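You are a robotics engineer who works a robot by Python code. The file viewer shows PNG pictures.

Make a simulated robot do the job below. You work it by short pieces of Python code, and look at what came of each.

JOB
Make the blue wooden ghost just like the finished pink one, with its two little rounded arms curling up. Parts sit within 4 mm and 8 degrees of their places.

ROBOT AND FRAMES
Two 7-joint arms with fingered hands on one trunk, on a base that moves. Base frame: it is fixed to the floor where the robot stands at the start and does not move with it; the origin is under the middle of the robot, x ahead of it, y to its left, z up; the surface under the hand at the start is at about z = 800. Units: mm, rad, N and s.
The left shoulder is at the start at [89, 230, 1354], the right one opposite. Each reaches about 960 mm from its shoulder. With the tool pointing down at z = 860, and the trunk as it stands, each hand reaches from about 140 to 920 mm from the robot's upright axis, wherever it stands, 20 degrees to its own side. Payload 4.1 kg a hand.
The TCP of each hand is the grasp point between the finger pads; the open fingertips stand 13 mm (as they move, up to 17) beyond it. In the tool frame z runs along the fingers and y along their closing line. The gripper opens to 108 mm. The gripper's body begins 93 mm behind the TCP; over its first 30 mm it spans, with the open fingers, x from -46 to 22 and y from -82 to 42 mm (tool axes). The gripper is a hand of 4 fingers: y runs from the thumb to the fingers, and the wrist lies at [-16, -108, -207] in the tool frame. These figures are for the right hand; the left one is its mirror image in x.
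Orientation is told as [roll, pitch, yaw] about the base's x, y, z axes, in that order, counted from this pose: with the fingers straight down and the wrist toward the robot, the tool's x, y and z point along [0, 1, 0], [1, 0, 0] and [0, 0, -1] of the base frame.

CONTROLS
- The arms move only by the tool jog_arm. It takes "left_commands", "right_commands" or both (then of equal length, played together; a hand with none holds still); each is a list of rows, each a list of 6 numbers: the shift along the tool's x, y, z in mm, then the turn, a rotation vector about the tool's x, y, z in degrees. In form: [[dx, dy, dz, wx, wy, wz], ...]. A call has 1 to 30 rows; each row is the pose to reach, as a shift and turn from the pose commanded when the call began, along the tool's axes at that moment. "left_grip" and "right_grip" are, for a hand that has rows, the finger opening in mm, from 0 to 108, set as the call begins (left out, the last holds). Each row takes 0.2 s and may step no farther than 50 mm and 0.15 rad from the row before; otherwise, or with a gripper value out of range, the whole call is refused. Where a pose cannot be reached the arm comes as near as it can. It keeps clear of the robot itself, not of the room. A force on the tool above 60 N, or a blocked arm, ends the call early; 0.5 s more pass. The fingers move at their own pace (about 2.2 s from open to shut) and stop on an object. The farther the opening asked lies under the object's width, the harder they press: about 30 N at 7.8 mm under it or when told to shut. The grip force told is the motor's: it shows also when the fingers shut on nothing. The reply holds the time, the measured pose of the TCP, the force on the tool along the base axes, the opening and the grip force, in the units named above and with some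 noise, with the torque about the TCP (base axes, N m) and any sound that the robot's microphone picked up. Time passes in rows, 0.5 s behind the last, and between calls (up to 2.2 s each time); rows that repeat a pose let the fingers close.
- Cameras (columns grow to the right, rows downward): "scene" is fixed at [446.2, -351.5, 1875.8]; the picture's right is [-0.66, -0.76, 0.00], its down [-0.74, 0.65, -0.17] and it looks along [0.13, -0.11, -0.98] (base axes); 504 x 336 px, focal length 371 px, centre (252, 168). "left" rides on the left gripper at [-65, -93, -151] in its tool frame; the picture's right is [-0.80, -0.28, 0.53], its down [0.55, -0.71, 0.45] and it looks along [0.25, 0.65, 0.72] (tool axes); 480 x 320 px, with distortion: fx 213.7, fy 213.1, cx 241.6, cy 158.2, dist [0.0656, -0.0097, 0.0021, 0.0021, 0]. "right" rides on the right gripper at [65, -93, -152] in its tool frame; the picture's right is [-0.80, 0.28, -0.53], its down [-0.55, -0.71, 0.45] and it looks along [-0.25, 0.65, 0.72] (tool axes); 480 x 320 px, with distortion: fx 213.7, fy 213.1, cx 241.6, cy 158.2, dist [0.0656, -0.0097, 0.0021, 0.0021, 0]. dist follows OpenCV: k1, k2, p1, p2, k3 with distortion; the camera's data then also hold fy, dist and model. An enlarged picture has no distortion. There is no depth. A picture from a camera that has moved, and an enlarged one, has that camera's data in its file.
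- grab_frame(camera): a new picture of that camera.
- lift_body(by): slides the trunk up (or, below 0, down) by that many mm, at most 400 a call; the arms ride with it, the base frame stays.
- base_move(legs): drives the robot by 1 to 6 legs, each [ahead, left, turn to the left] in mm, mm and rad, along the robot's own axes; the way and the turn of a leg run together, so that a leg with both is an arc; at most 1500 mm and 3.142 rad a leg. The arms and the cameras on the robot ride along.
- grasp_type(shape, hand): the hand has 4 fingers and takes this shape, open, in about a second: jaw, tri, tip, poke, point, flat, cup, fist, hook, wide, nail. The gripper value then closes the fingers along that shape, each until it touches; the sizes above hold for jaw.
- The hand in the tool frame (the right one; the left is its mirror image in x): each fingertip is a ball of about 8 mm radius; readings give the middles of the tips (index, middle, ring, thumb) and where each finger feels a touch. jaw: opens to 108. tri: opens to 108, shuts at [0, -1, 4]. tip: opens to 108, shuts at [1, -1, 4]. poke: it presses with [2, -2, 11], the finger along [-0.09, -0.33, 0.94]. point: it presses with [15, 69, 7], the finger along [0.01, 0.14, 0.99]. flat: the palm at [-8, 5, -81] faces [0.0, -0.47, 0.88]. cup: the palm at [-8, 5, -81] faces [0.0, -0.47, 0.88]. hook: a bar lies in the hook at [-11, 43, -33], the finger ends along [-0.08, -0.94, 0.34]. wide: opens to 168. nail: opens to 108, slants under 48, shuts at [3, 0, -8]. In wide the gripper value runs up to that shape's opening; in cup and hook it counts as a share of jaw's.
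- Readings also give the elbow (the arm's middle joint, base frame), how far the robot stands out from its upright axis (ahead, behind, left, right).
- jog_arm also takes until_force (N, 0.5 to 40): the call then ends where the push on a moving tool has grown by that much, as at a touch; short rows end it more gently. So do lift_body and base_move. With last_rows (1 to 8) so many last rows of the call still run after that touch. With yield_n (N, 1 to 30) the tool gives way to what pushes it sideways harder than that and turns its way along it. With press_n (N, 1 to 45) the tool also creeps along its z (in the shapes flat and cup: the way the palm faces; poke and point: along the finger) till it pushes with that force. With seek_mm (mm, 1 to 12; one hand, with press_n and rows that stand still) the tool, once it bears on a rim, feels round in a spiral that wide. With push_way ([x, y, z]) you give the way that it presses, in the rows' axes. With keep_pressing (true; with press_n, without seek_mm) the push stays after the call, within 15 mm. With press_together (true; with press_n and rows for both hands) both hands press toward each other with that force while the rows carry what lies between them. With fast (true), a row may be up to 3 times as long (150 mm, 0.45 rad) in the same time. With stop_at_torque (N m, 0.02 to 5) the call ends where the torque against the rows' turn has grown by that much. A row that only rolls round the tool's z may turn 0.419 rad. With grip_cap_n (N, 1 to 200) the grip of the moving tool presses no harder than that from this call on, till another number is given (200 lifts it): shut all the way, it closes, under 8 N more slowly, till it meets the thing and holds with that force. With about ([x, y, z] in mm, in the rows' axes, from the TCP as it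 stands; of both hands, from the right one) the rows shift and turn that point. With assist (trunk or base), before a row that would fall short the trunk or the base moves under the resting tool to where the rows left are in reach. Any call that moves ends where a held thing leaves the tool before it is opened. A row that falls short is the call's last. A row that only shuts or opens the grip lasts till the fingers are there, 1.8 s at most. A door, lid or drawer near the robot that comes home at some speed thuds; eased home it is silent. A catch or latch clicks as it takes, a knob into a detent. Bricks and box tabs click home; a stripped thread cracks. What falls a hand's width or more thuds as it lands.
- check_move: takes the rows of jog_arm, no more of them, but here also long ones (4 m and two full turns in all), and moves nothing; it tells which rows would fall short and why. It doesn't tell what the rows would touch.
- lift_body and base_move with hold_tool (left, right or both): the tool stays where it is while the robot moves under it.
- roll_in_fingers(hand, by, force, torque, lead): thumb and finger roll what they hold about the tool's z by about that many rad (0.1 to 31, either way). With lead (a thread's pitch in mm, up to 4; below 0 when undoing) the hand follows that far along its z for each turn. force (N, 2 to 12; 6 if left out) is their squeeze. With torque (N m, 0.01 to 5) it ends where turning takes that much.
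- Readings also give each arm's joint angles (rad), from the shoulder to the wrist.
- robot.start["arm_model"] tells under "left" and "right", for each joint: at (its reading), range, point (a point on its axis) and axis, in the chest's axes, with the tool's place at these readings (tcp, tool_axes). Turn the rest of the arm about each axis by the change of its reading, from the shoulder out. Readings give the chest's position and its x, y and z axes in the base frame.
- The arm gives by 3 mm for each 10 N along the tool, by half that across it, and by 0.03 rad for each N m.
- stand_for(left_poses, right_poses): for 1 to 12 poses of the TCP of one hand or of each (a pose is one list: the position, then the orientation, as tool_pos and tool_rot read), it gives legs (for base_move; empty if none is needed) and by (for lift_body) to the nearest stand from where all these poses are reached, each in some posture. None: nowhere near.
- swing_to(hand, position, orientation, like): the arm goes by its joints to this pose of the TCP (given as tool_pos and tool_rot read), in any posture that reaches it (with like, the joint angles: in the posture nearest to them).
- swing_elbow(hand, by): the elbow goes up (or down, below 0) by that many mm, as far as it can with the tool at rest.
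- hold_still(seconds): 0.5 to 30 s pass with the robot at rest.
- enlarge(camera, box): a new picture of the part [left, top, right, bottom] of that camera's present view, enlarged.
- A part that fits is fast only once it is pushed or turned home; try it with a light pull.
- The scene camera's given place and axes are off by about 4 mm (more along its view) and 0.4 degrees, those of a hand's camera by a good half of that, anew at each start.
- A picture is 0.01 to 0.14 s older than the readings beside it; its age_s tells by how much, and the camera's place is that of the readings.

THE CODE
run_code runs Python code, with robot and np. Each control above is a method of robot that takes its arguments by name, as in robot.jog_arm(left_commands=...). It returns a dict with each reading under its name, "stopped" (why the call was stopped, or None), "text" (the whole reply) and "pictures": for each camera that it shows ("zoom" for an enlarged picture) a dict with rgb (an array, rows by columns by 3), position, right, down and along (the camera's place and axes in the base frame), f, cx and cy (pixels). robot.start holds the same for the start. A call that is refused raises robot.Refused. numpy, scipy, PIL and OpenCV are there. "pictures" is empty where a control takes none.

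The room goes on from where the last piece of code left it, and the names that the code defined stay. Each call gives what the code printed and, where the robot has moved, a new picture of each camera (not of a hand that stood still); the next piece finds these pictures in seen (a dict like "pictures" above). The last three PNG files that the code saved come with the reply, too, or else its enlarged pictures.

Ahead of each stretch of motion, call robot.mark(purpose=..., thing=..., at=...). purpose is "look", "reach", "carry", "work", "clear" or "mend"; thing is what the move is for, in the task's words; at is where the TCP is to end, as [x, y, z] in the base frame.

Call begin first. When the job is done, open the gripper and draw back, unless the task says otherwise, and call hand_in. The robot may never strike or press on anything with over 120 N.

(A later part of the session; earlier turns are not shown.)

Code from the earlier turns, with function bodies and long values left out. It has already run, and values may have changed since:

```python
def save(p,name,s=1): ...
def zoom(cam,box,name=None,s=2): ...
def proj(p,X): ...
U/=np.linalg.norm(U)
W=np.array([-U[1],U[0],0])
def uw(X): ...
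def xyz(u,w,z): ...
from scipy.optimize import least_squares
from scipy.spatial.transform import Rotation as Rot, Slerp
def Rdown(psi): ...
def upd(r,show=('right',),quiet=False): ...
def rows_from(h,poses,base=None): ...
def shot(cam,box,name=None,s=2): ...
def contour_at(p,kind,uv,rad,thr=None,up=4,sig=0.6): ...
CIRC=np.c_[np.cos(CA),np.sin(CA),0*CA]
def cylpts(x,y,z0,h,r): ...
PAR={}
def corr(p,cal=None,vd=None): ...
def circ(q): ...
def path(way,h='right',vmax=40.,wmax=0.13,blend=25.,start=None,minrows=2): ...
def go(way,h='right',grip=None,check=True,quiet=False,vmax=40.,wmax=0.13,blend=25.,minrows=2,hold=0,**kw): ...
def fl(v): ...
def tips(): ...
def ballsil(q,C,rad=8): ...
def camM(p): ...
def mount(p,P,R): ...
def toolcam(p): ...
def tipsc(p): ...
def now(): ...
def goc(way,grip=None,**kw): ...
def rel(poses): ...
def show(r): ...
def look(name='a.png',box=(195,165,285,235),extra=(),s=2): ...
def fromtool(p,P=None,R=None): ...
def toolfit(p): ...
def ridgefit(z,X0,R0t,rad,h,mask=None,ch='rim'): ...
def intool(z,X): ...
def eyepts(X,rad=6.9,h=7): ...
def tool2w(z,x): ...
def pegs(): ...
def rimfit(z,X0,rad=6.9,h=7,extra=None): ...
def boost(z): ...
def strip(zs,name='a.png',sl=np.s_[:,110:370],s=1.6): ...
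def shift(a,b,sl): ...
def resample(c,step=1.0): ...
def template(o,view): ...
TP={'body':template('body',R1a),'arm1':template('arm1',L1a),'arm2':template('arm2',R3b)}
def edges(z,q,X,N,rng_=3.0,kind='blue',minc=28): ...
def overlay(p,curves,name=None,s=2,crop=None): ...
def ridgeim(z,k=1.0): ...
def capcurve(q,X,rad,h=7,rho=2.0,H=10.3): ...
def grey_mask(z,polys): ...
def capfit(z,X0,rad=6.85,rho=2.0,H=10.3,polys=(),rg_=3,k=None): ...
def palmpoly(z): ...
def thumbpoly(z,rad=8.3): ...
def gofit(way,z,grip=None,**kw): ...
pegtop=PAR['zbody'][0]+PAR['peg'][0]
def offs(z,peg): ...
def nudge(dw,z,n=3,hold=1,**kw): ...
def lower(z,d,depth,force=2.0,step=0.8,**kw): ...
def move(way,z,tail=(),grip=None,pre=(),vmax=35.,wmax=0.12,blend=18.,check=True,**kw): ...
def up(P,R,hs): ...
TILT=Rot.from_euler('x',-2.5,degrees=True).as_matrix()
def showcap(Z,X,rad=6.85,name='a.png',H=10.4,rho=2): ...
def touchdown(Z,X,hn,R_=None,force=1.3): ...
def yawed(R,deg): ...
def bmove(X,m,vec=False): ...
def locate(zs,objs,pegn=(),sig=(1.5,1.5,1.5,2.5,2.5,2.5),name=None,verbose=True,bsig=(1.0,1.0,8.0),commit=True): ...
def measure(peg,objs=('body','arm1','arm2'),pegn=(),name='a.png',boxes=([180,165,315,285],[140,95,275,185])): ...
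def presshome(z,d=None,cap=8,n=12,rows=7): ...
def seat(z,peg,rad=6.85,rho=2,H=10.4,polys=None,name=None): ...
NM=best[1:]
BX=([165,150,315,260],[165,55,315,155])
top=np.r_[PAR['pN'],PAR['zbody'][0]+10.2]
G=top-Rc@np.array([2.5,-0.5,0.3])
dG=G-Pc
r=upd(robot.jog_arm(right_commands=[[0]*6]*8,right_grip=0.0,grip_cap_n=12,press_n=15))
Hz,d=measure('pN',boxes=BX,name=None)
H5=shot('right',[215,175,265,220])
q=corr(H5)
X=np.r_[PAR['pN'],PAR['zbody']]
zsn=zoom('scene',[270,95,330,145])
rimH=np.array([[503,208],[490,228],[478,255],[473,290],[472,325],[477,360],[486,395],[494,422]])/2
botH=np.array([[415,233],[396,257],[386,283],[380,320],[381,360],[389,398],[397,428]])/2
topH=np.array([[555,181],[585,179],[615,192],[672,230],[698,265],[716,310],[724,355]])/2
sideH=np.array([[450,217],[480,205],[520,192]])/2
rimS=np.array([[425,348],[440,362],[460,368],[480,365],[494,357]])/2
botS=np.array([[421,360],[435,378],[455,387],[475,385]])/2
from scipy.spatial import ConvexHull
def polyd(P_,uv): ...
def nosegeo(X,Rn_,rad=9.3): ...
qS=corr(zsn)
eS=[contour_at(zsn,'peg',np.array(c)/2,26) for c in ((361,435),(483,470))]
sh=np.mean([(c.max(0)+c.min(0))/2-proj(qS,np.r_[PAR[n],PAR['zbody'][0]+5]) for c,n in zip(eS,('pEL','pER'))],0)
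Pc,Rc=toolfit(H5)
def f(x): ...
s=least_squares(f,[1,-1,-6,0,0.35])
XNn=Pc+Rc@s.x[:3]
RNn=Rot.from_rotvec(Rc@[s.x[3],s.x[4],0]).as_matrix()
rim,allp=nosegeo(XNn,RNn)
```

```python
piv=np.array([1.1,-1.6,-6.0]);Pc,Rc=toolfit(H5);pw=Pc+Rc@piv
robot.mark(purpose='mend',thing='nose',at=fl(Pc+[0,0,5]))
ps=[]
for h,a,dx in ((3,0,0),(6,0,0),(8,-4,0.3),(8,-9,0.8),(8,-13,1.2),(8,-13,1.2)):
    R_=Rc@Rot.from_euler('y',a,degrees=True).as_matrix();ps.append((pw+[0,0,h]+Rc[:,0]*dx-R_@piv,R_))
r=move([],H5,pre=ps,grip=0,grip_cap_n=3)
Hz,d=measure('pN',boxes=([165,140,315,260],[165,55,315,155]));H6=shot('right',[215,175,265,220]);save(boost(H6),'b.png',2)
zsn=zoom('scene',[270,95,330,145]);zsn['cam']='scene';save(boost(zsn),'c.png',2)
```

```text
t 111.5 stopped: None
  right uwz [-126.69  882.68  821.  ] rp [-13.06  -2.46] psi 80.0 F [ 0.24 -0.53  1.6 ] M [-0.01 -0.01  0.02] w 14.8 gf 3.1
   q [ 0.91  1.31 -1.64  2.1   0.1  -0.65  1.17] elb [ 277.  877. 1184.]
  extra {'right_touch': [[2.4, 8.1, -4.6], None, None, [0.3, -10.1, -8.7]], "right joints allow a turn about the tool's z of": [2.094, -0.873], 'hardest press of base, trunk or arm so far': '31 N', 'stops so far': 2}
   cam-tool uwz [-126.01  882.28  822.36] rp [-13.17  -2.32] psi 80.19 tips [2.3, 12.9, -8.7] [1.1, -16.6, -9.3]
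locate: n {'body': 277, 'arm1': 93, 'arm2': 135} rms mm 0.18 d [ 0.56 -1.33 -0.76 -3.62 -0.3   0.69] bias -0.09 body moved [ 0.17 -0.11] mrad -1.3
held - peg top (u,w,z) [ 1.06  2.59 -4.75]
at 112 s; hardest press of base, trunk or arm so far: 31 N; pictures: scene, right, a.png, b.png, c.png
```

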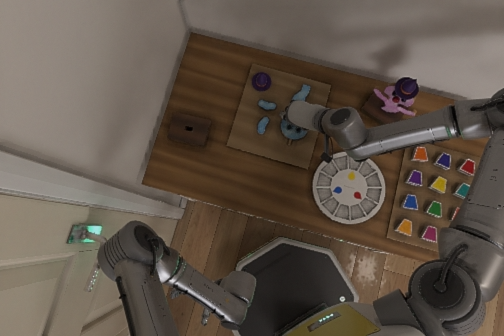

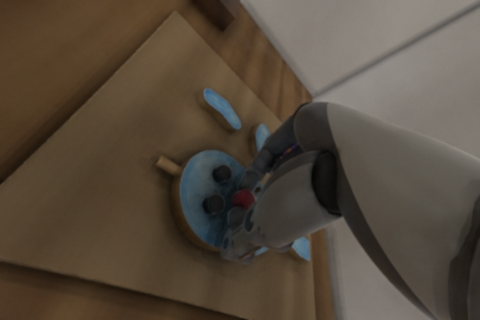

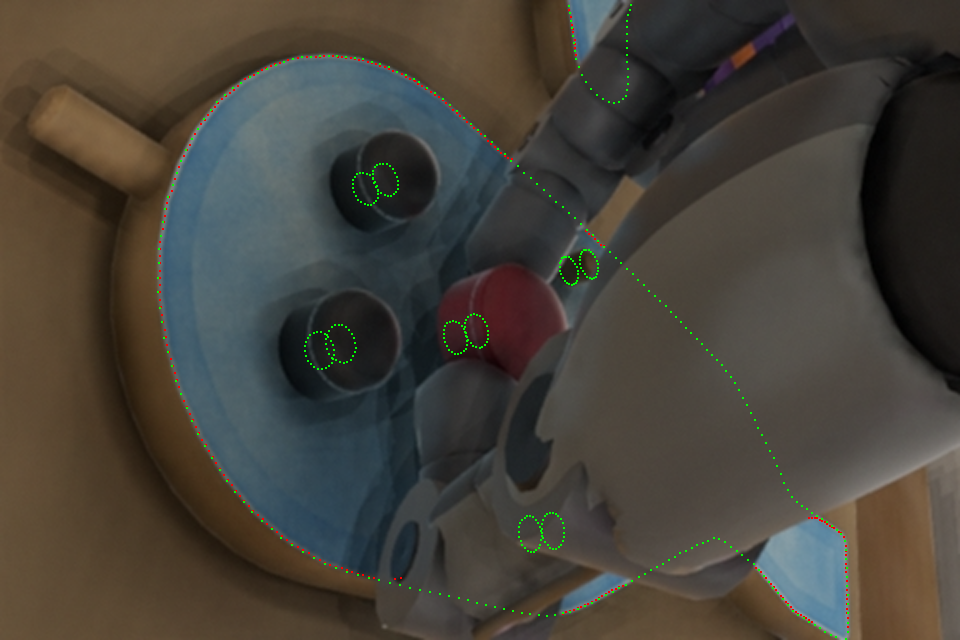

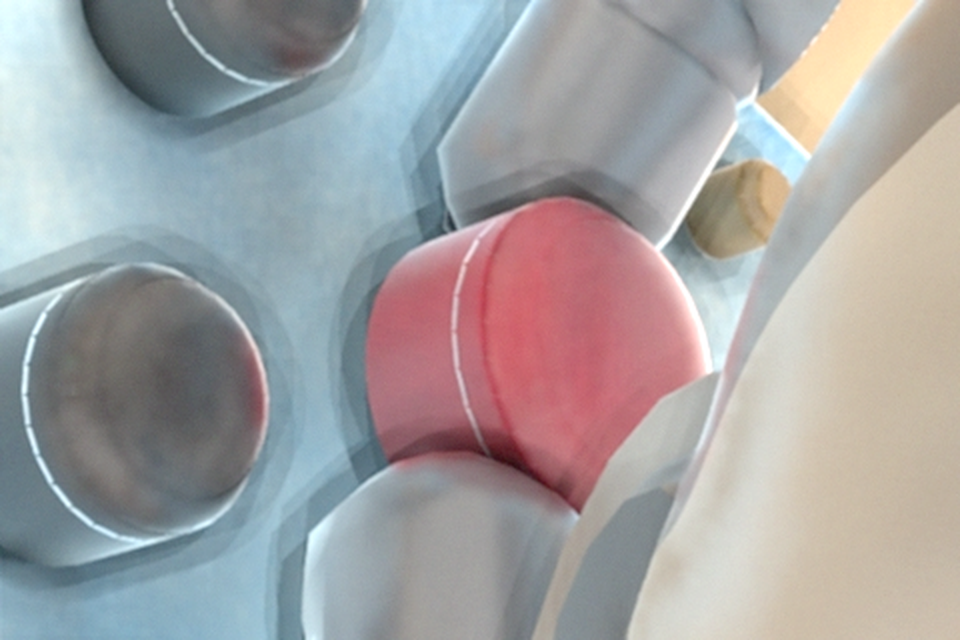

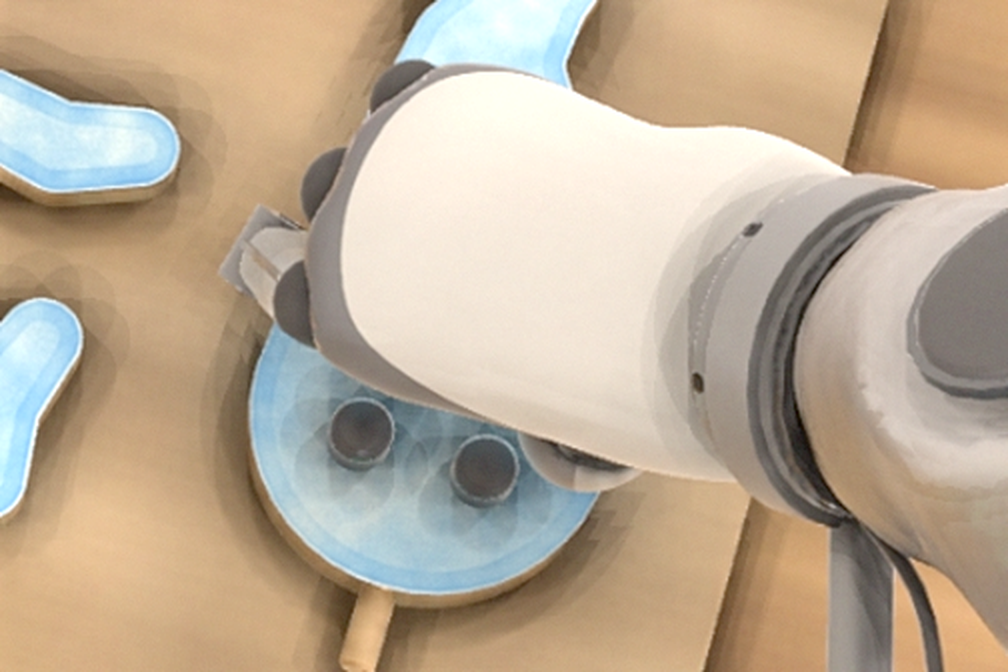

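```python
def nosefit(z,rimH,silH,ycon=-2.0,name='a.png'):
    q=corr(z);Pc,Rc=toolfit(z)
    def f(x):
        X=Pc+Rc@x[:3];Rn_=Rot.from_rotvec(Rc@[x[3],x[4],0]).as_matrix();rim,allp=nosegeo(X,Rn_)
        u=proj(q,allp);hull=u[ConvexHull(u).vertices];mid=Rc.T@(X+Rn_[:,2]*4-Pc)
        return np.r_[polyd(proj(q,rim),rimH),polyd(hull,silH),(mid[1]-ycon)*5]
    s=least_squares(f,[1,-1,-4,0,0.0]);X=Pc+Rc@s.x[:3];Rn_=Rot.from_rotvec(Rc@[s.x[3],s.x[4],0]).as_matrix()
    print('tool',s.x[:3],'tilt',np.degrees(s.x[3:]),'rms',np.sqrt(np.mean(s.fun**2)).round(2),'bottom - peg foot',uw(X-np.r_[PAR['pN'],PAR['zbody']]))
    rim,allp=nosegeo(X,Rn_);overlay(boost(z),[(proj(q,rim),(0,0,255)),(proj(q,allp[:72]),(0,255,0)),(proj(q,allp[216:]),(255,255,0)),(proj(q,cylpts(*PAR['pN'],PAR['zbody'][0],*PAR['peg'])[::2]),(0,0,0))],name,2)
    return X,Rn_
rimH=np.array([[492,222],[477,242],[463,270],[455,305],[454,340],[459,375],[469,415],[484,448]])/2
silH=np.array([[403,255],[383,282],[371,312],[366,350],[368,390],[376,430],[387,458],[440,236],[480,221],[545,199],[570,197],[600,208],[660,251],[684,283],[702,322],[710,360]])/2
for yc in (-1.2,-2.8,-2.0): Xn,Rn_=nosefit(H6,rimH,silH,yc)
```

```text
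tool [ 0.45 -1.51 -5.65] tilt [-0.9  -0.47] rms 0.94 bottom - peg foot [0.55 0.75 5.26]
tool [ 1.3  -3.01 -7.64] tilt [ 0.19 -0.26] rms 0.68 bottom - peg foot [ 1.87 -0.79  6.95]
tool [ 0.88 -2.26 -6.65] tilt [-0.34 -0.38] rms 0.78 bottom - peg foot [ 1.21 -0.02  6.11]
at 112 s; hardest press of base, trunk or arm so far: 31 N; pictures: a.png
```

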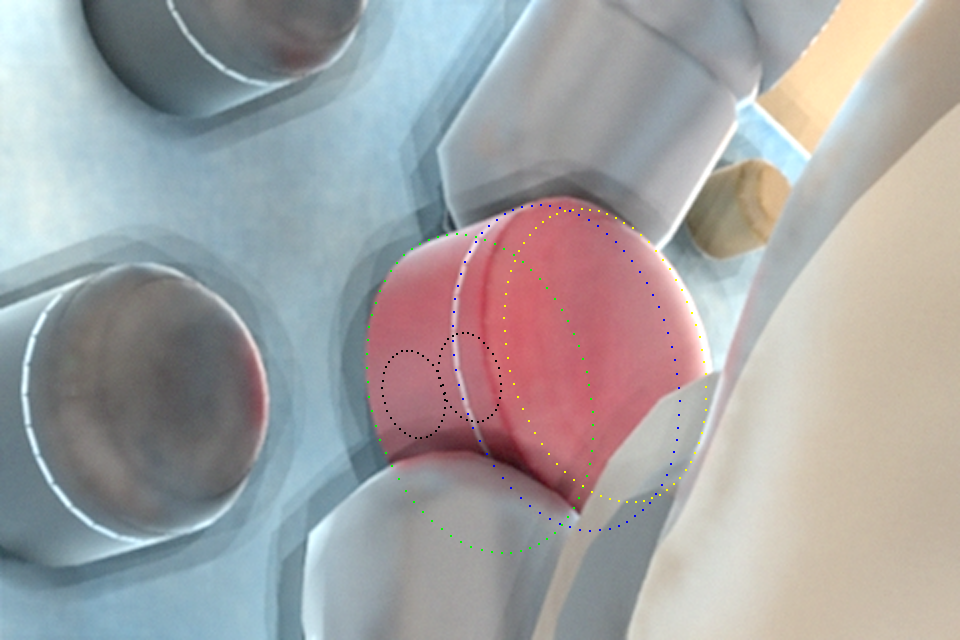

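```python
Pc,Rc=toolfit(H6);s_=xyz(-1.1,0,0)
r=move([],H6,pre=[(Pc+[0,0,1.5],Rc),(Pc+s_+[0,0,1.5],Rc),(Pc+s_+[0,0,1],Rc),(Pc+s_+[0,0,-0.5],Rc),(Pc+s_+[0,0,-2],Rc),(Pc+s_+[0,0,-3],Rc)],check=False)
Hz,d=measure('pN',boxes=([165,140,315,260],[165,55,315,155]),name=None);H7=shot('right',[215,175,265,220])
sh,cc=shift(H6,H7,np.s_[110:200,190:300]);print(sh,cc)
for yc in (-1.2,-2.2): Xn,Rn_=nosefit(H7,rimH+sh,silH+sh,yc)
```

```text
t 112.8 stopped: None
  right uwz [-129.97  881.79  821.3 ] rp [-13.06  -2.46] psi 80.1 F [-0.55  2.2   5.7 ] M [-0.06  0.03  0.  ] w 15.7 gf 2.6
   q [ 0.92  1.3  -1.64  2.09  0.1  -0.65  1.17] elb [ 279.  879. 1185.]
  extra {'right_touch': [[4.1, 9.0, -3.3], None, None, [3.7, -11.1, -5.0]], "right joints allow a turn about the tool's z of": [2.094, -0.873], 'hardest press of base, trunk or arm so far': '31 N', 'stops so far': 2}
   cam-tool uwz [-128.63  882.65  822.51] rp [-13.18  -2.56] psi 80.14 tips [2.3, 12.9, -8.7] [1.2, -16.7, -9.5]
locate: n {'body': 256, 'arm1': 90, 'arm2': 135} rms mm 0.16 d [ 0.53 -1.19 -0.38 -5.25 -2.55 -1.55] bias -0.09 body moved [-0.11 -0.17] mrad -1.0
held - peg top (u,w,z) [-1.23  3.28 -5.21]
[0.53 0.77] 0.9810972580229187
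tool [ 0.33 -1.51 -5.58] tilt [-0.97 -0.53] rms 0.95 bottom - peg foot [-1.71  1.56  4.76]
tool [ 0.86 -2.45 -6.83] tilt [-0.27 -0.42] rms 0.75 bottom - peg foot [-0.88  0.6   5.82]
at 113 s; hardest press of base, trunk or arm so far: 31 N; pictures: scene, a.png
```

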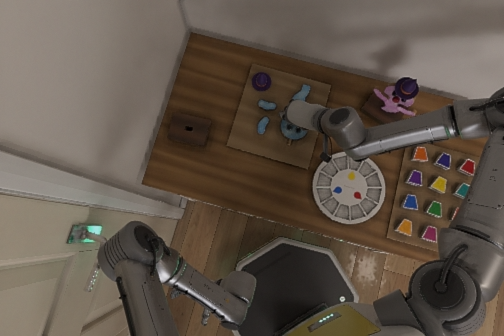

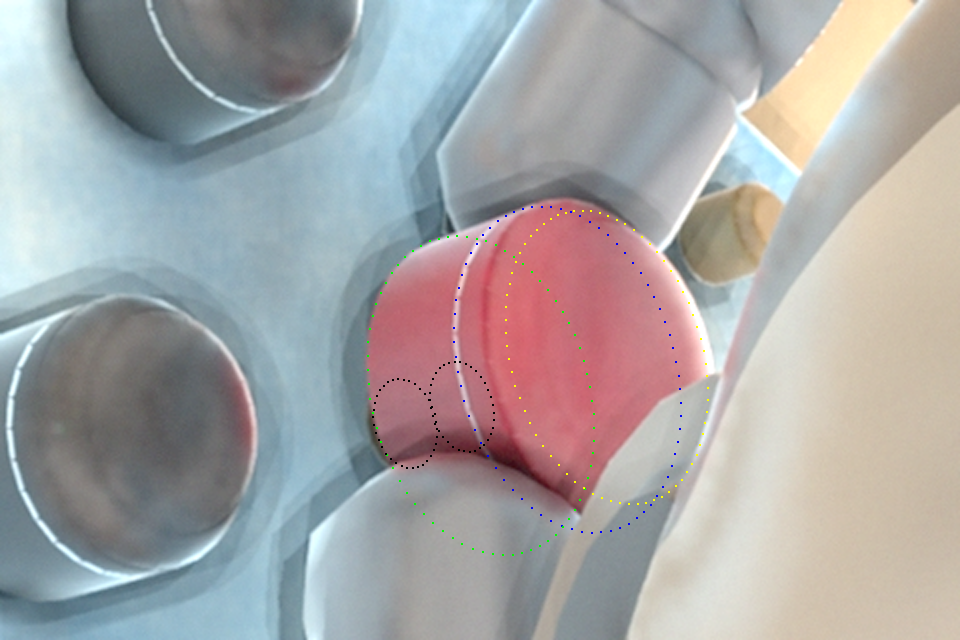

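```python
Pc,Rc=toolfit(H7);s_=xyz(0.7,-0.6,0)
r=move([],H7,pre=[(Pc+[0,0,4],Rc),(Pc+s_+[0,0,4],Rc),(Pc+s_+[0,0,3.5],Rc),(Pc+s_+[0,0,2],Rc),(Pc+s_+[0,0,0],Rc),(Pc+s_+[0,0,-1.5],Rc)],check=False)
Hz,d=measure('pN',boxes=([165,140,315,260],[165,55,315,155]),name=None);H8=shot('right',[215,175,265,220])
sh,cc=shift(H6,H8,np.s_[110:200,190:300]);print(sh,cc)
for yc in (-1.2,-2.2): Xn,Rn_=nosefit(H8,rimH+sh,silH+sh,yc)
```

```text
t 114.3 stopped: None
  right uwz [-127.47  880.67  821.  ] rp [-13.24  -2.69] psi 80.1 F [-0.73  3.17 12.  ] M [-0.06 -0.    0.02] w 16.8 gf 3.1
   q [ 0.9   1.3  -1.64  2.1   0.1  -0.65  1.17] elb [ 281.  876. 1177.]
  extra {'right_touch': [[4.8, 9.9, -1.8], None, None, [4.2, -11.0, -4.5]], "right joints allow a turn about the tool's z of": [2.094, -0.873], 'hardest press of base, trunk or arm so far': '31 N', 'stops so far': 2}
   cam-tool uwz [-128.82  881.82  821.09] rp [-13.23  -2.62] psi 80.29 tips [2.4, 13.5, -8.3] [0.8, -16.5, -9.9]
locate: n {'body': 261, 'arm1': 87, 'arm2': 135} rms mm 0.15 d [ 1.1  -0.75 -1.82 -4.68 -1.29 -0.12] bias -0.09 body moved [ 0.09 -0.02] mrad 1.2
held - peg top (u,w,z) [-0.49  2.42 -5.36]
[ 2.93 -3.65] 0.9798696673968089
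tool [ 0.62 -1.47 -6.51] tilt [-1.01 -0.53] rms 0.85 bottom - peg foot [-1.04  0.21  5.45]
tool [ 1.15 -2.41 -7.75] tilt [-0.34 -0.4 ] rms 0.69 bottom - peg foot [-0.21 -0.75  6.5 ]
at 114 s; hardest press of base, trunk or arm so far: 31 N; pictures: scene, a.png
```

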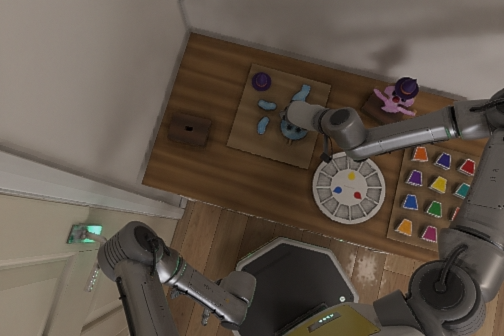

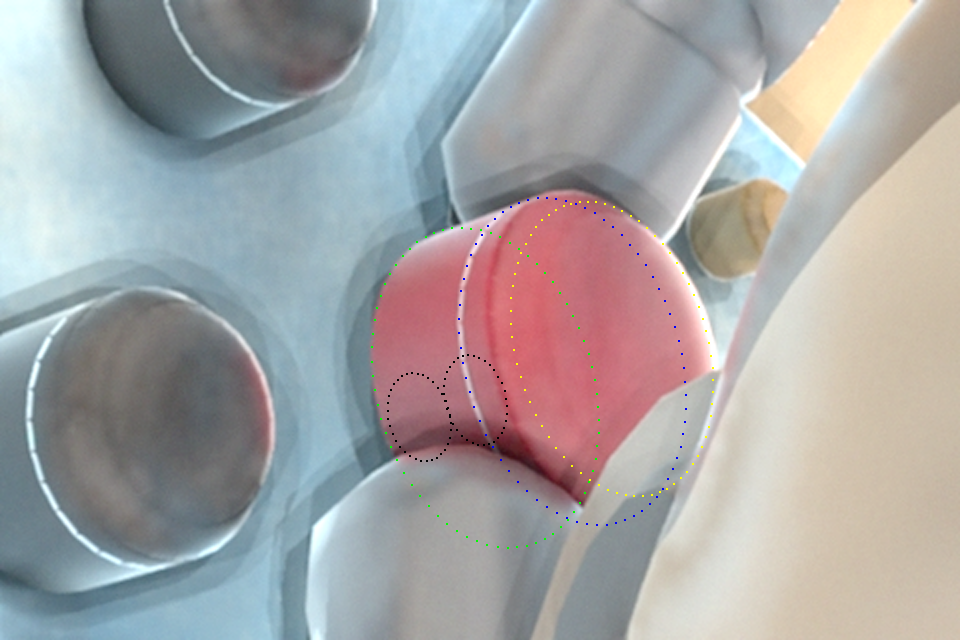

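```python
Pc,Rc=toolfit(H8)
r=move([],H8,pre=[(Pc+[0,0,h],Rc) for h in (1,2,3,5,7)],grip=29,grip_cap_n=12,check=False)
Hz,d=measure('pN',boxes=([165,140,315,260],[165,55,315,155]),name='b.png');H9=shot('right',[215,175,265,220]);seat(H9,'pN',*NM,name='a.png')
```

```text
t 115.8 stopped: None
  right uwz [-126.11  882.28  822.8 ] rp [-12.89  -2.46] psi 80.2 F [-0.18 -0.61  0.5 ] M [-0.04 -0.02 -0.03] w 34.7 gf 0.0
   q [ 0.91  1.31 -1.64  2.1   0.11 -0.65  1.17] elb [ 282.  877. 1186.]
  extra {"right joints allow a turn about the tool's z of": [2.094, -0.873], 'hardest press of base, trunk or arm so far': '31 N', 'stops so far': 2}
   cam-tool uwz [-128.75  881.27  823.43] rp [-12.97  -2.44] psi 80.22 tips [0.6, 23.0, -8.0] [-0.8, -27.9, -9.4]
locate: n {'body': 226, 'arm1': 92, 'arm2': 135} rms mm 0.17 d [ 0.9   0.51 -1.12 -3.94  0.34 -0.02] bias -0.08 body moved [ 0.02 -0.02] mrad -0.2
held - peg top (u,w,z) [-0.01  2.9  -3.77]
pN score -640 height over the face -0.65 sideways 0.14
at 116 s; hardest press of base, trunk or arm so far: 31 N; pictures: scene, right, b.png, a.png
```

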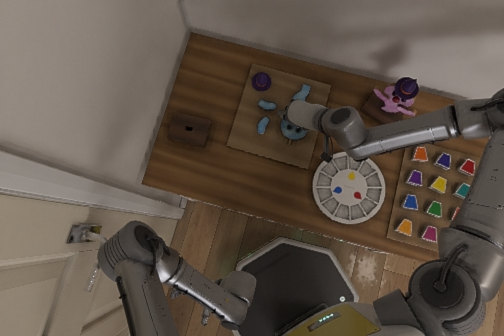

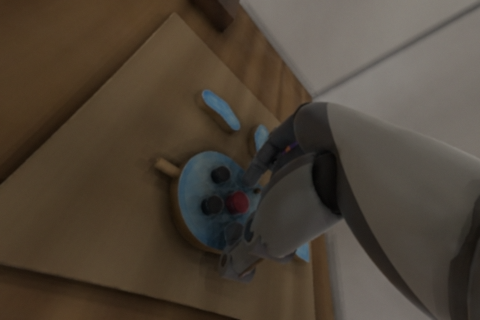

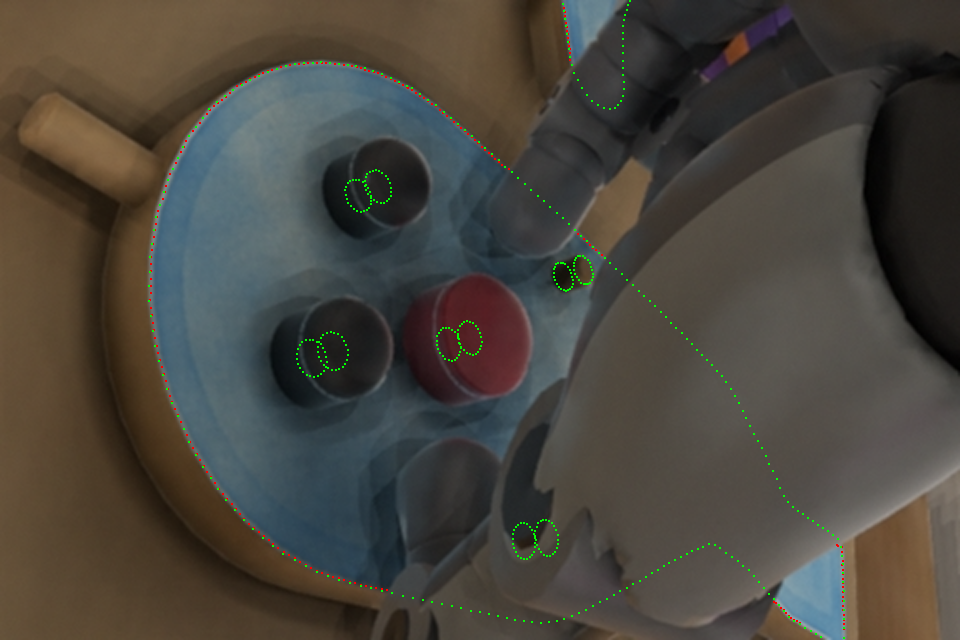

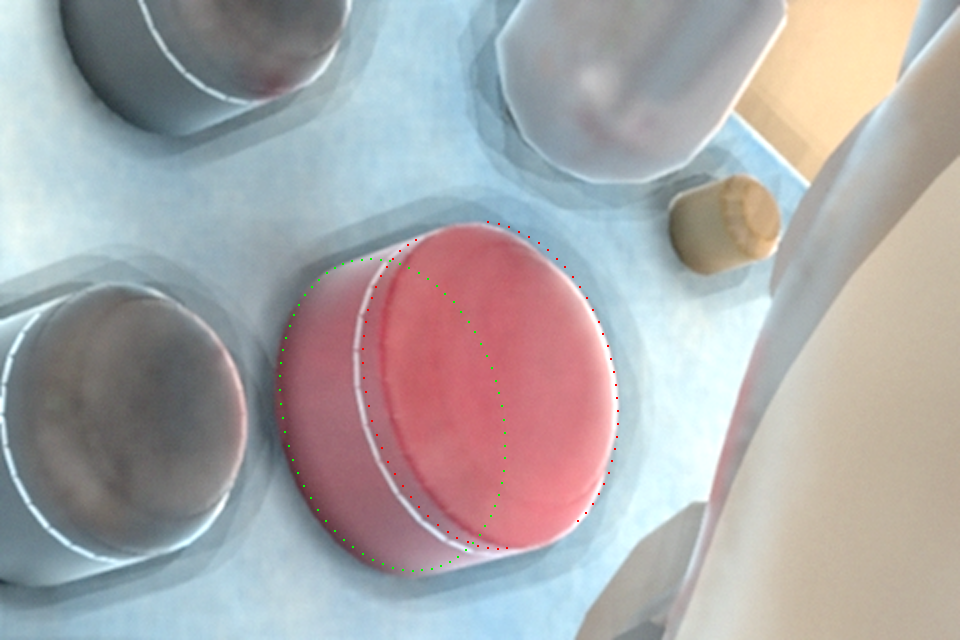

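```python
Pc,Rc=toolfit(H9);R_=Rdown(80)@TILT;top=np.r_[PAR['pN'],PAR['zbody'][0]+10.0];G=top-R_@np.array([2.5,-0.3,0.3])
robot.mark(purpose='work',thing='press the nose home',at=fl(G))
sl=Slerp([0,1],Rot.from_matrix([Rc,R_]))
r=move([],H9,pre=[(Pc+[0,0,5],Rc),(Pc+[0,0,12],sl(0.25).as_matrix()),(G+[0,0,5],sl(0.65).as_matrix()),(G+[0,0,6],R_),(G+[0,0,6],R_)],check=False)
Hz,d=measure('pN',boxes=([165,140,315,260],[165,55,315,155]),name=None);print('nose top in tool',intool(Hz,top))
Zt=look('a.png')
```

```text
t 117.1 stopped: None
  right uwz [-124.79  883.32  838.  ] rp [ 0.17 -2.81] psi 80.1 F [ 0.3  -0.45 -0.5 ] M [ 0.04 -0.01  0.  ] w 29.1 gf 0.0
   q [ 0.99  1.38 -1.67  2.07  0.36 -0.38  1.11] elb [ 287.  876. 1214.]
  extra {"right joints allow a turn about the tool's z of": [2.269, -6.283], 'hardest press of base, trunk or arm so far': '31 N', 'stops so far': 2}
   cam-tool uwz [-125.22  883.57  838.6 ] rp [-0.03 -2.77] psi 80.03 tips [0.7, 21.9, -7.3] [-0.4, -23.2, -8.6]
locate: n {'body': 247, 'arm1': 114, 'arm2': 135} rms mm 0.14 d [-0.11 -2.12 -1.9  -4.59 -0.37  0.2 ] bias -0.11 body moved [-0.15  0.1 ] mrad -0.4
held - peg top (u,w,z) [ 2.41  3.04 12.25]
nose top in tool [ 3.3  -0.53  6.96]
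at 117 s; hardest press of base, trunk or arm so far: 31 N; pictures: scene, right, a.png
```

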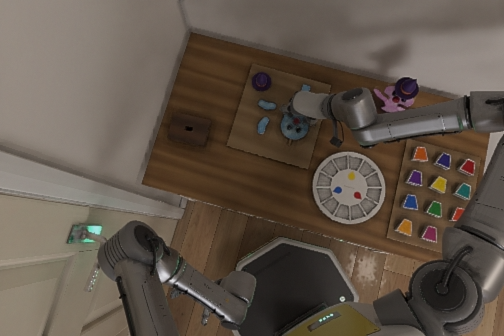

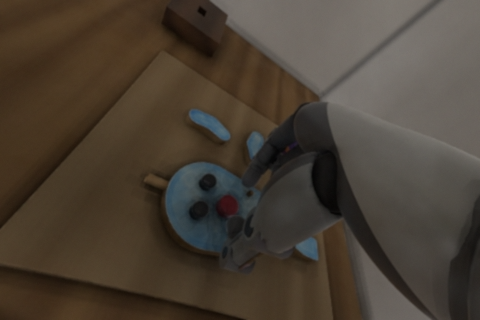

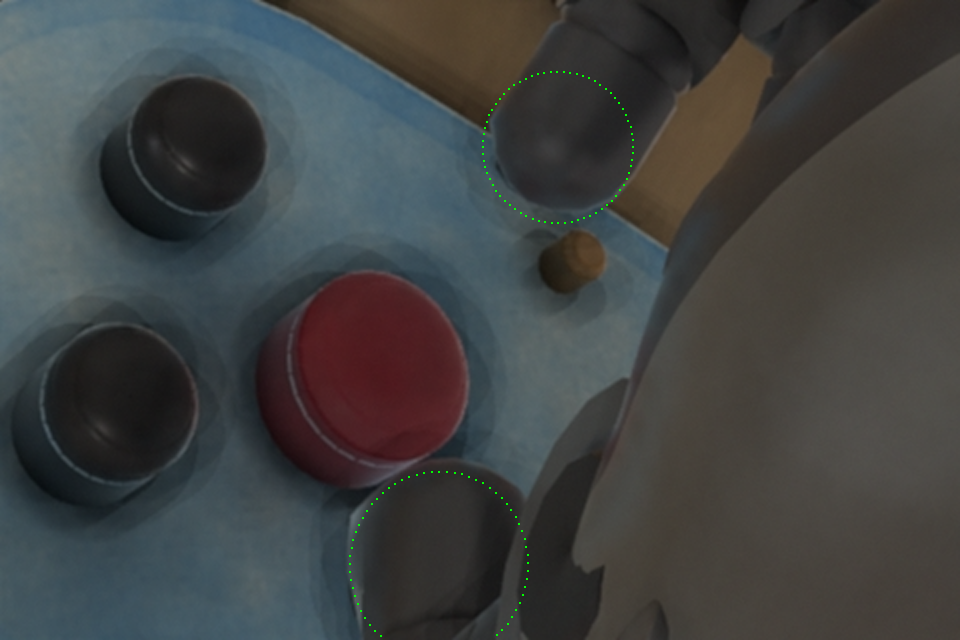

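```python
r=upd(robot.jog_arm(right_commands=[[0]*6]*10,right_grip=0.0,grip_cap_n=12,press_n=14));show(r)
Zt=look('a.png')
```

```text
t 120.6 stopped: None
  right uwz [-126.98  881.55  831.1 ] rp [ 0.   -3.04] psi 80.2 F [-0.72  0.01 14.  ] M [-0.06 -0.02  0.01] w 0.0 gf 11.5
   q [ 0.96  1.36 -1.66  2.05  0.34 -0.38  1.11] elb [ 289.  875. 1206.]
  extra {'left_mean force': [-0.02, -0.1, 0.06], 'right_mean force': [0.59, 0.59, 12.09], "right joints allow a turn about the tool's z of": [2.269, -5.585], 'heard': 'snap', 'hardest press of base, trunk or arm so far': '31 N', 'stops so far': 2}
   cam-tool uwz [-127.11  881.78  832.03] rp [-0.01 -3.02] psi 80.24 tips [2.4, 6.5, -9.7] [2.6, -5.5, -10.1]
at 121 s; hardest press of base, trunk or arm so far: 31 N; pictures: scene, right, a.png
```

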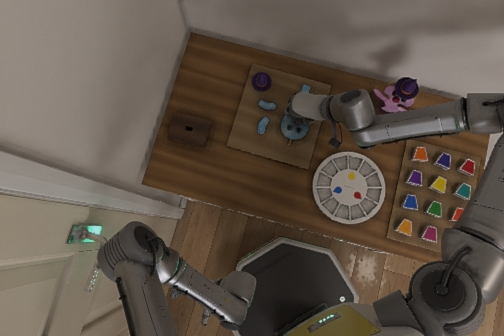

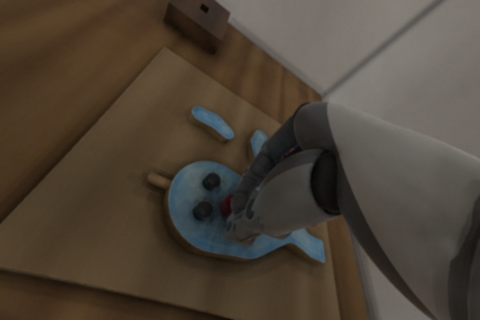

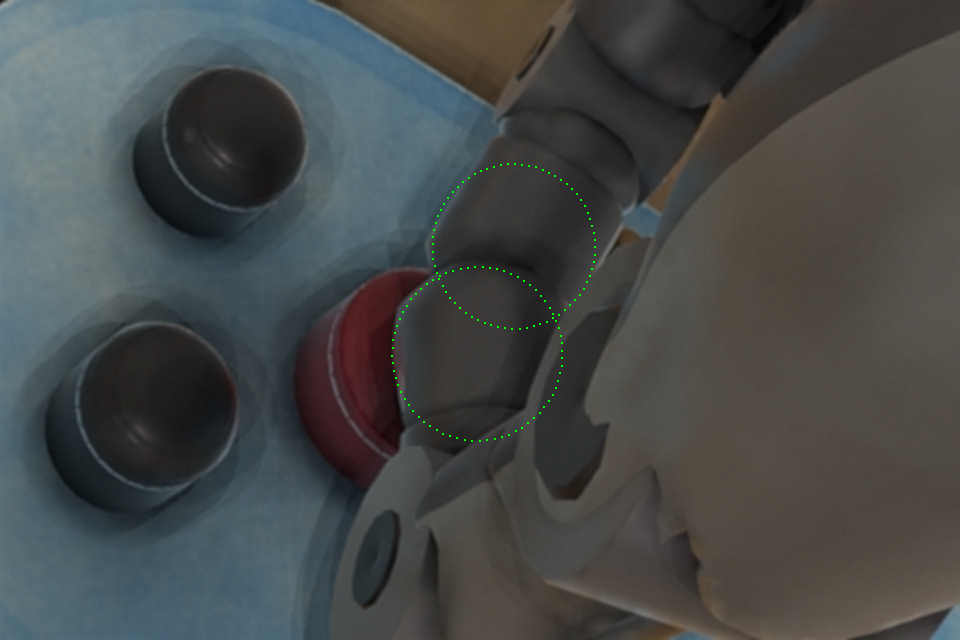

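```python
def armframe(o):
    t=uw(TP[o][0])[:,:2];m=t.mean(0);ax=np.linalg.svd(t-m,full_matrices=False)[2][0]
    if ax.sum()<0: ax=-ax
    s=(t-m)@ax;c1=circ(t[s<s.min()+8.5]);c2=circ(t[s>s.max()-8.5]);dd=c2[0]-c1[0]
    return c1,c2,np.degrees(np.arctan2(dd[1],dd[0]))
AF={}
for o in ('arm1','arm2'):
    c1,c2,a=armframe(o);AF[o]=(xyz(*c1[0],PAR['zb'][0]),a);print(o,c1,c2,a)
    t=uw(TP[o][0])[:,:2]-c1[0];n=uw(TP[o][1])[:,:2];sg=a+(13 if o=='arm2' else -13);e=np.array([np.cos(np.radians(sg)),np.sin(np.radians(sg))]);s=t@e
    for side in (1,-1):
        k=(s>2)&(s<12)&(side*(t@[-e[1],e[0]])>0);pf=np.polyfit(s[k],t[k]@[-e[1],e[0]],1);print('  side',side,'angle',round(sg+np.degrees(np.arctan(pf[0])),1),'offset',pf[1].round(2))
def dirv(deg): return U*np.cos(np.radians(deg))+W*np.sin(np.radians(deg))
Hz,d=measure('pN',boxes=([165,140,315,260],[165,55,315,155]),name=None)
H2_,a2=AF['arm2'];R_=Rdown(a2+13);G=H2_+dirv(a2+13)*7.5+[0,0,12.5]
Pc,Rc=toolfit(Hz)
robot.mark(purpose='reach',thing='first arm',at=fl(G))
r=move([(Pc+[0,0,26],Rc),(G+[0,0,40],R_),(G+[0,0,36],R_)],Hz,pre=up(Pc,Rc,(5,)),vmax=30,blend=12)
r=upd(robot.grasp_type(shape='tri',hand='right'));print(r['right_fingertips'])
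```

```text
arm1 (array([-237.43,  909.88]), np.float64(9.743883593651981)) (array([-203.53,  909.79]), np.float64(9.062675830236483)) -0.15542252598861925
  side 1 angle -10.8 offset 9.72
  side -1 angle -16.6 offset -9.76
arm2 (array([-218.43,  828.48]), np.float64(9.607557446619532)) (array([-213.57,  861.97]), np.float64(8.867680819204729)) 81.75007191971231
  side 1 angle 98.3 offset 9.63
  side -1 angle 93.1 offset -9.5
locate: n {'body': 317, 'arm1': 98, 'arm2': 135} rms mm 0.14 d [ 0.49 -1.64 -0.69 -5.45 -0.81  0.08] bias -0.12 body moved [0.34 0.05] mrad 2.4
held - peg top (u,w,z) [-0.1   2.33  4.83]
t 122.7 stopped: None
  right uwz [-219.11  837.54  852.5 ] rp [ 0.   -0.11] psi 94.7 F [ 0.72 -0.37  0.  ] M [-0.    0.01 -0.02] w 0.0 gf 12.0
   q [ 1.31  1.16 -1.88  2.    0.69 -0.35  0.84] elb [ 178.  895. 1240.]
  extra {"right joints allow a turn about the tool's z of": [2.443, -0.349], 'hardest press of base, trunk or arm so far': '31 N', 'stops so far': 2}
   cam-tool uwz [-217.96  836.64  852.2 ] rp [0.07 0.08] psi 94.88 tips [3.3, 5.2, -7.2] [2.7, -4.0, -8.9]
t 124.0 stopped: None
  right uwz [-219.33  837.58  852.4 ] rp [ 0.   -0.11] psi 94.6 F [0.26 0.55 0.1 ] M [ 0.01  0.04 -0.01] w 99.6 gf 0.0
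   q [ 1.3   1.16 -1.88  2.    0.69 -0.35  0.84] elb [ 178.  895. 1240.]
  extra {'hardest press of base, trunk or arm so far': '31 N', 'stops so far': 2}
[[8.3, 58.5, 3.0], [-9.4, 54.2, 4.2], [-26.3, -6.9, -60.8], [-7.4, -55.6, 2.4]]
at 124 s; hardest press of base, trunk or arm so far: 31 N; pictures: scene, right, 330_zoom.png, 331_zoom.png
```

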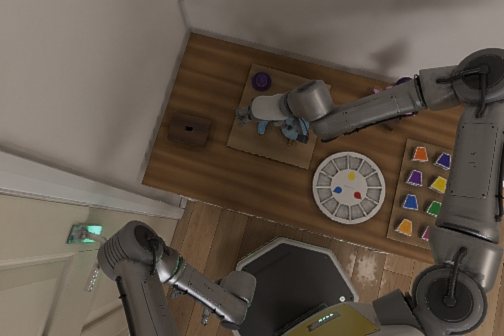

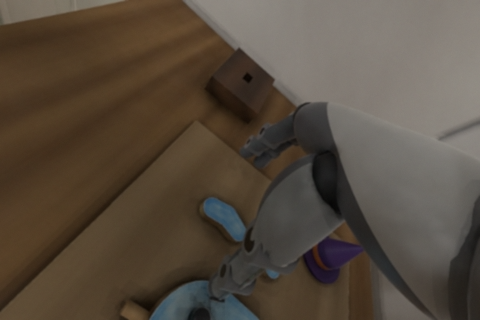

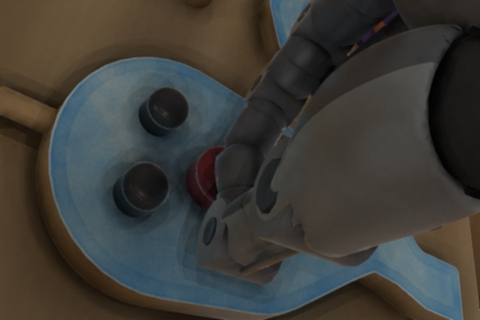

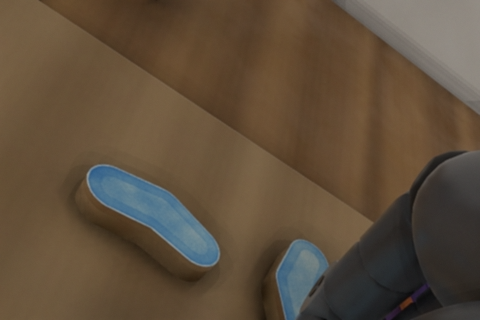

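```python
Z=shot('right',[170,175,305,265]);locate([Z],['arm2','arm1'])
R_=Rdown(97.5);G=H2_+dirv(95)*7.5-R_@np.array([0,-1,12.0])
Pc,Rc=toolfit(Z)
r=move([],Z,pre=[(Pc+(G+[0,0,13]-Pc)*k,Slerp([0,1],Rot.from_matrix([Rc,R_]))(min(1,2*k)).as_matrix()) for k in (0.03,0.08,0.2,0.4,0.65,0.85,0.97,1,1)],grip=32,check=False)
print(r['right_fingertips'])
Z=shot('right',[185,160,290,240]);Zx=shot('right',[140,235,340,320]);locate([Z,Zx],['arm2','arm1','body'],name='a.png');print(intool(Z,H2_))
Pc,Rc=toolfit(Z)
Tg=np.r_[PAR['pAR'],pegtop+8]-Rdown(-13)@np.array([7.5,-1,12])
ps=path([(Pc+[0,0,25],Rc),(Tg+[0,0,15],Rdown(42)),(Tg,Rdown(-13))],start=(Pc,Rc));print(len(ps),robot.check_move(right_commands=rows_from('right',ps,(Pc,Rc)))['text'])
```

```text
locate: n {'arm2': 135, 'arm1': 0} rms mm 0.29 d [ 1.35 -0.38 -1.42 -1.13  0.28  2.  ] bias 0.04 body moved [0. 0.] mrad 0.0
t 126.4 stopped: None
  right uwz [-219.78  835.34  832.3 ] rp [ 0.17 -0.11] psi 97.4 F [-0.29  0.81  0.1 ] M [-0.02  0.01  0.01] w 30.5 gf 0.1
   q [ 1.28  1.13 -1.89  1.97  0.68 -0.31  0.8 ] elb [ 172.  894. 1231.]
  extra {"right joints allow a turn about the tool's z of": [2.443, -0.349], 'hardest press of base, trunk or arm so far': '31 N', 'stops so far': 2}
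   cam-tool uwz [-220.52  835.17  832.79] rp [ 0.04 -0.2 ] psi 97.54 tips [9.7, 23.1, 4.0] [-2.4, -23.7, 2.7]
[[9.7, 23.1, 4.0], [-10.4, 22.2, 4.0], [-27.9, -7.4, -60.0], [-2.4, -23.7, 2.7]]
locate: n {'arm2': 148, 'arm1': 66, 'body': 91} rms mm 0.18 d [-0.65 -0.69 -1.25 -1.39  1.5   1.99] bias -0.05 body moved [ 0.3  -0.19] mrad 0.1
[ 5.98 -0.64 23.29]
18 every row is in reach
right fingertips at the last pose, as now bent (base frame): [[605.0, -707.0, 843.0], [587.0, -714.0, 843.0], [560.0, -692.0, 907.0], [577.0, -668.0, 844.0]]
at 126 s; hardest press of base, trunk or arm so far: 31 N; pictures: scene, right, a.png
```

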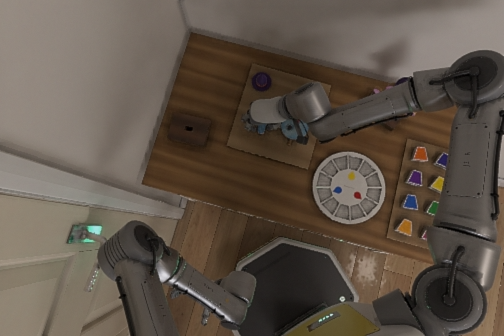

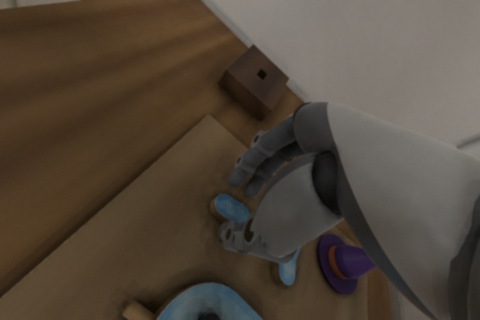

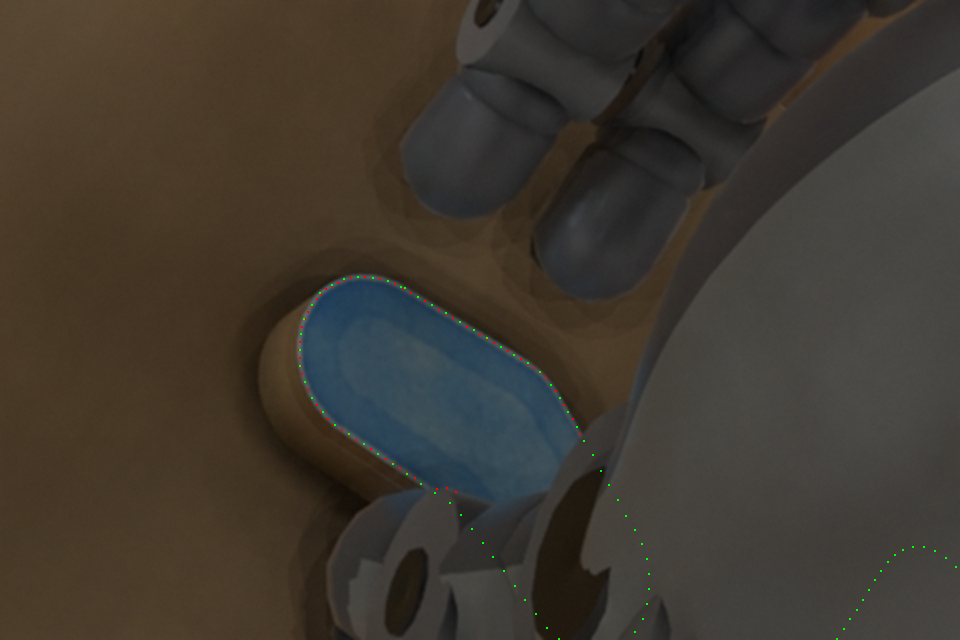

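```python
T15=Rot.from_euler('x',-1.5,degrees=True).as_matrix();R_=Rdown(97.8)@T15
r=touchdown(Z,H2_,np.array([8.3,-0.7,11.3]),R_)
r=upd(robot.jog_arm(right_commands=[[0,0,-0.9,0,0,0]],right_grip=0.0,grip_cap_n=3));show(r);print(r['right_fingertips'])
Z=shot('right',[195,165,285,235]);Zx=shot('right',[140,235,340,320]);save(boost(Z),'a.png',2)
locate([Zx],['arm1','body'],bsig=(0.3,0.3,3),name='b.png')
```

```text
t 128.5 stopped: stopped in row 8 (right hand): the force on the tool changed by as much as was asked; the commanded pose now lies on the row's line, as far along as the tool got
  right uwz [-218.6   838.29  821.5 ] rp [ 0.23 -1.38] psi 97.9 F [ 0.16 -0.11  0.9 ] M [-0.01  0.06  0.02] w 31.9 gf 0.1
   q [ 1.23  1.12 -1.86  1.94  0.65 -0.28  0.79] elb [ 178.  894. 1214.]
  extra {"right joints allow a turn about the tool's z of": [2.618, -6.283], 'hardest press of base, trunk or arm so far': '31 N', 'stops so far': 2, 'stopped in row 8 (right hand)': "the force on the tool changed by as much as was asked; the commanded pose now lies on the row's line, as far along as the tool got"}
   cam-tool uwz [-219.51  837.41  821.86] rp [ 0.16 -1.24] psi 98.05 tips [9.7, 23.1, 4.0] [-2.4, -23.7, 2.7]
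t 130.0 stopped: None
  right uwz [-219.68  837.94  823.7 ] rp [ 0.23 -1.38] psi 97.9 F [-0.07 -1.16  1.3 ] M [-0.05 -0.02  0.  ] w 15.5 gf 3.1
   q [ 1.24  1.13 -1.87  1.94  0.65 -0.28  0.79] elb [ 175.  896. 1217.]
  extra {'right_touch': [[8.2, 8.8, 4.8], [-8.2, 10.1, 5.4], None, [-0.1, -10.3, 5.0]], "right joints allow a turn about the tool's z of": [2.618, -6.283], 'hardest press of base, trunk or arm so far': '31 N', 'stops so far': 2}
   cam-tool uwz [-219.42  837.98  823.43] rp [ 0.06 -1.33] psi 98.06 tips [10.6, 15.1, 5.2] [-0.7, -17.5, 3.3]
[[10.6, 15.1, 5.2], [-9.7, 15.9, 4.1], [-27.2, -8.1, -64.1], [-0.7, -17.5, 3.3]]
locate: n {'arm1': 78, 'body': 94} rms mm 0.12 d [-0.24 -0.88 -0.78 -0.4   2.1   1.68] bias -0.10 body moved [-0.01  0.07] mrad 0.2
at 130 s; hardest press of base, trunk or arm so far: 31 N; pictures: scene, right, a.png, b.png
```

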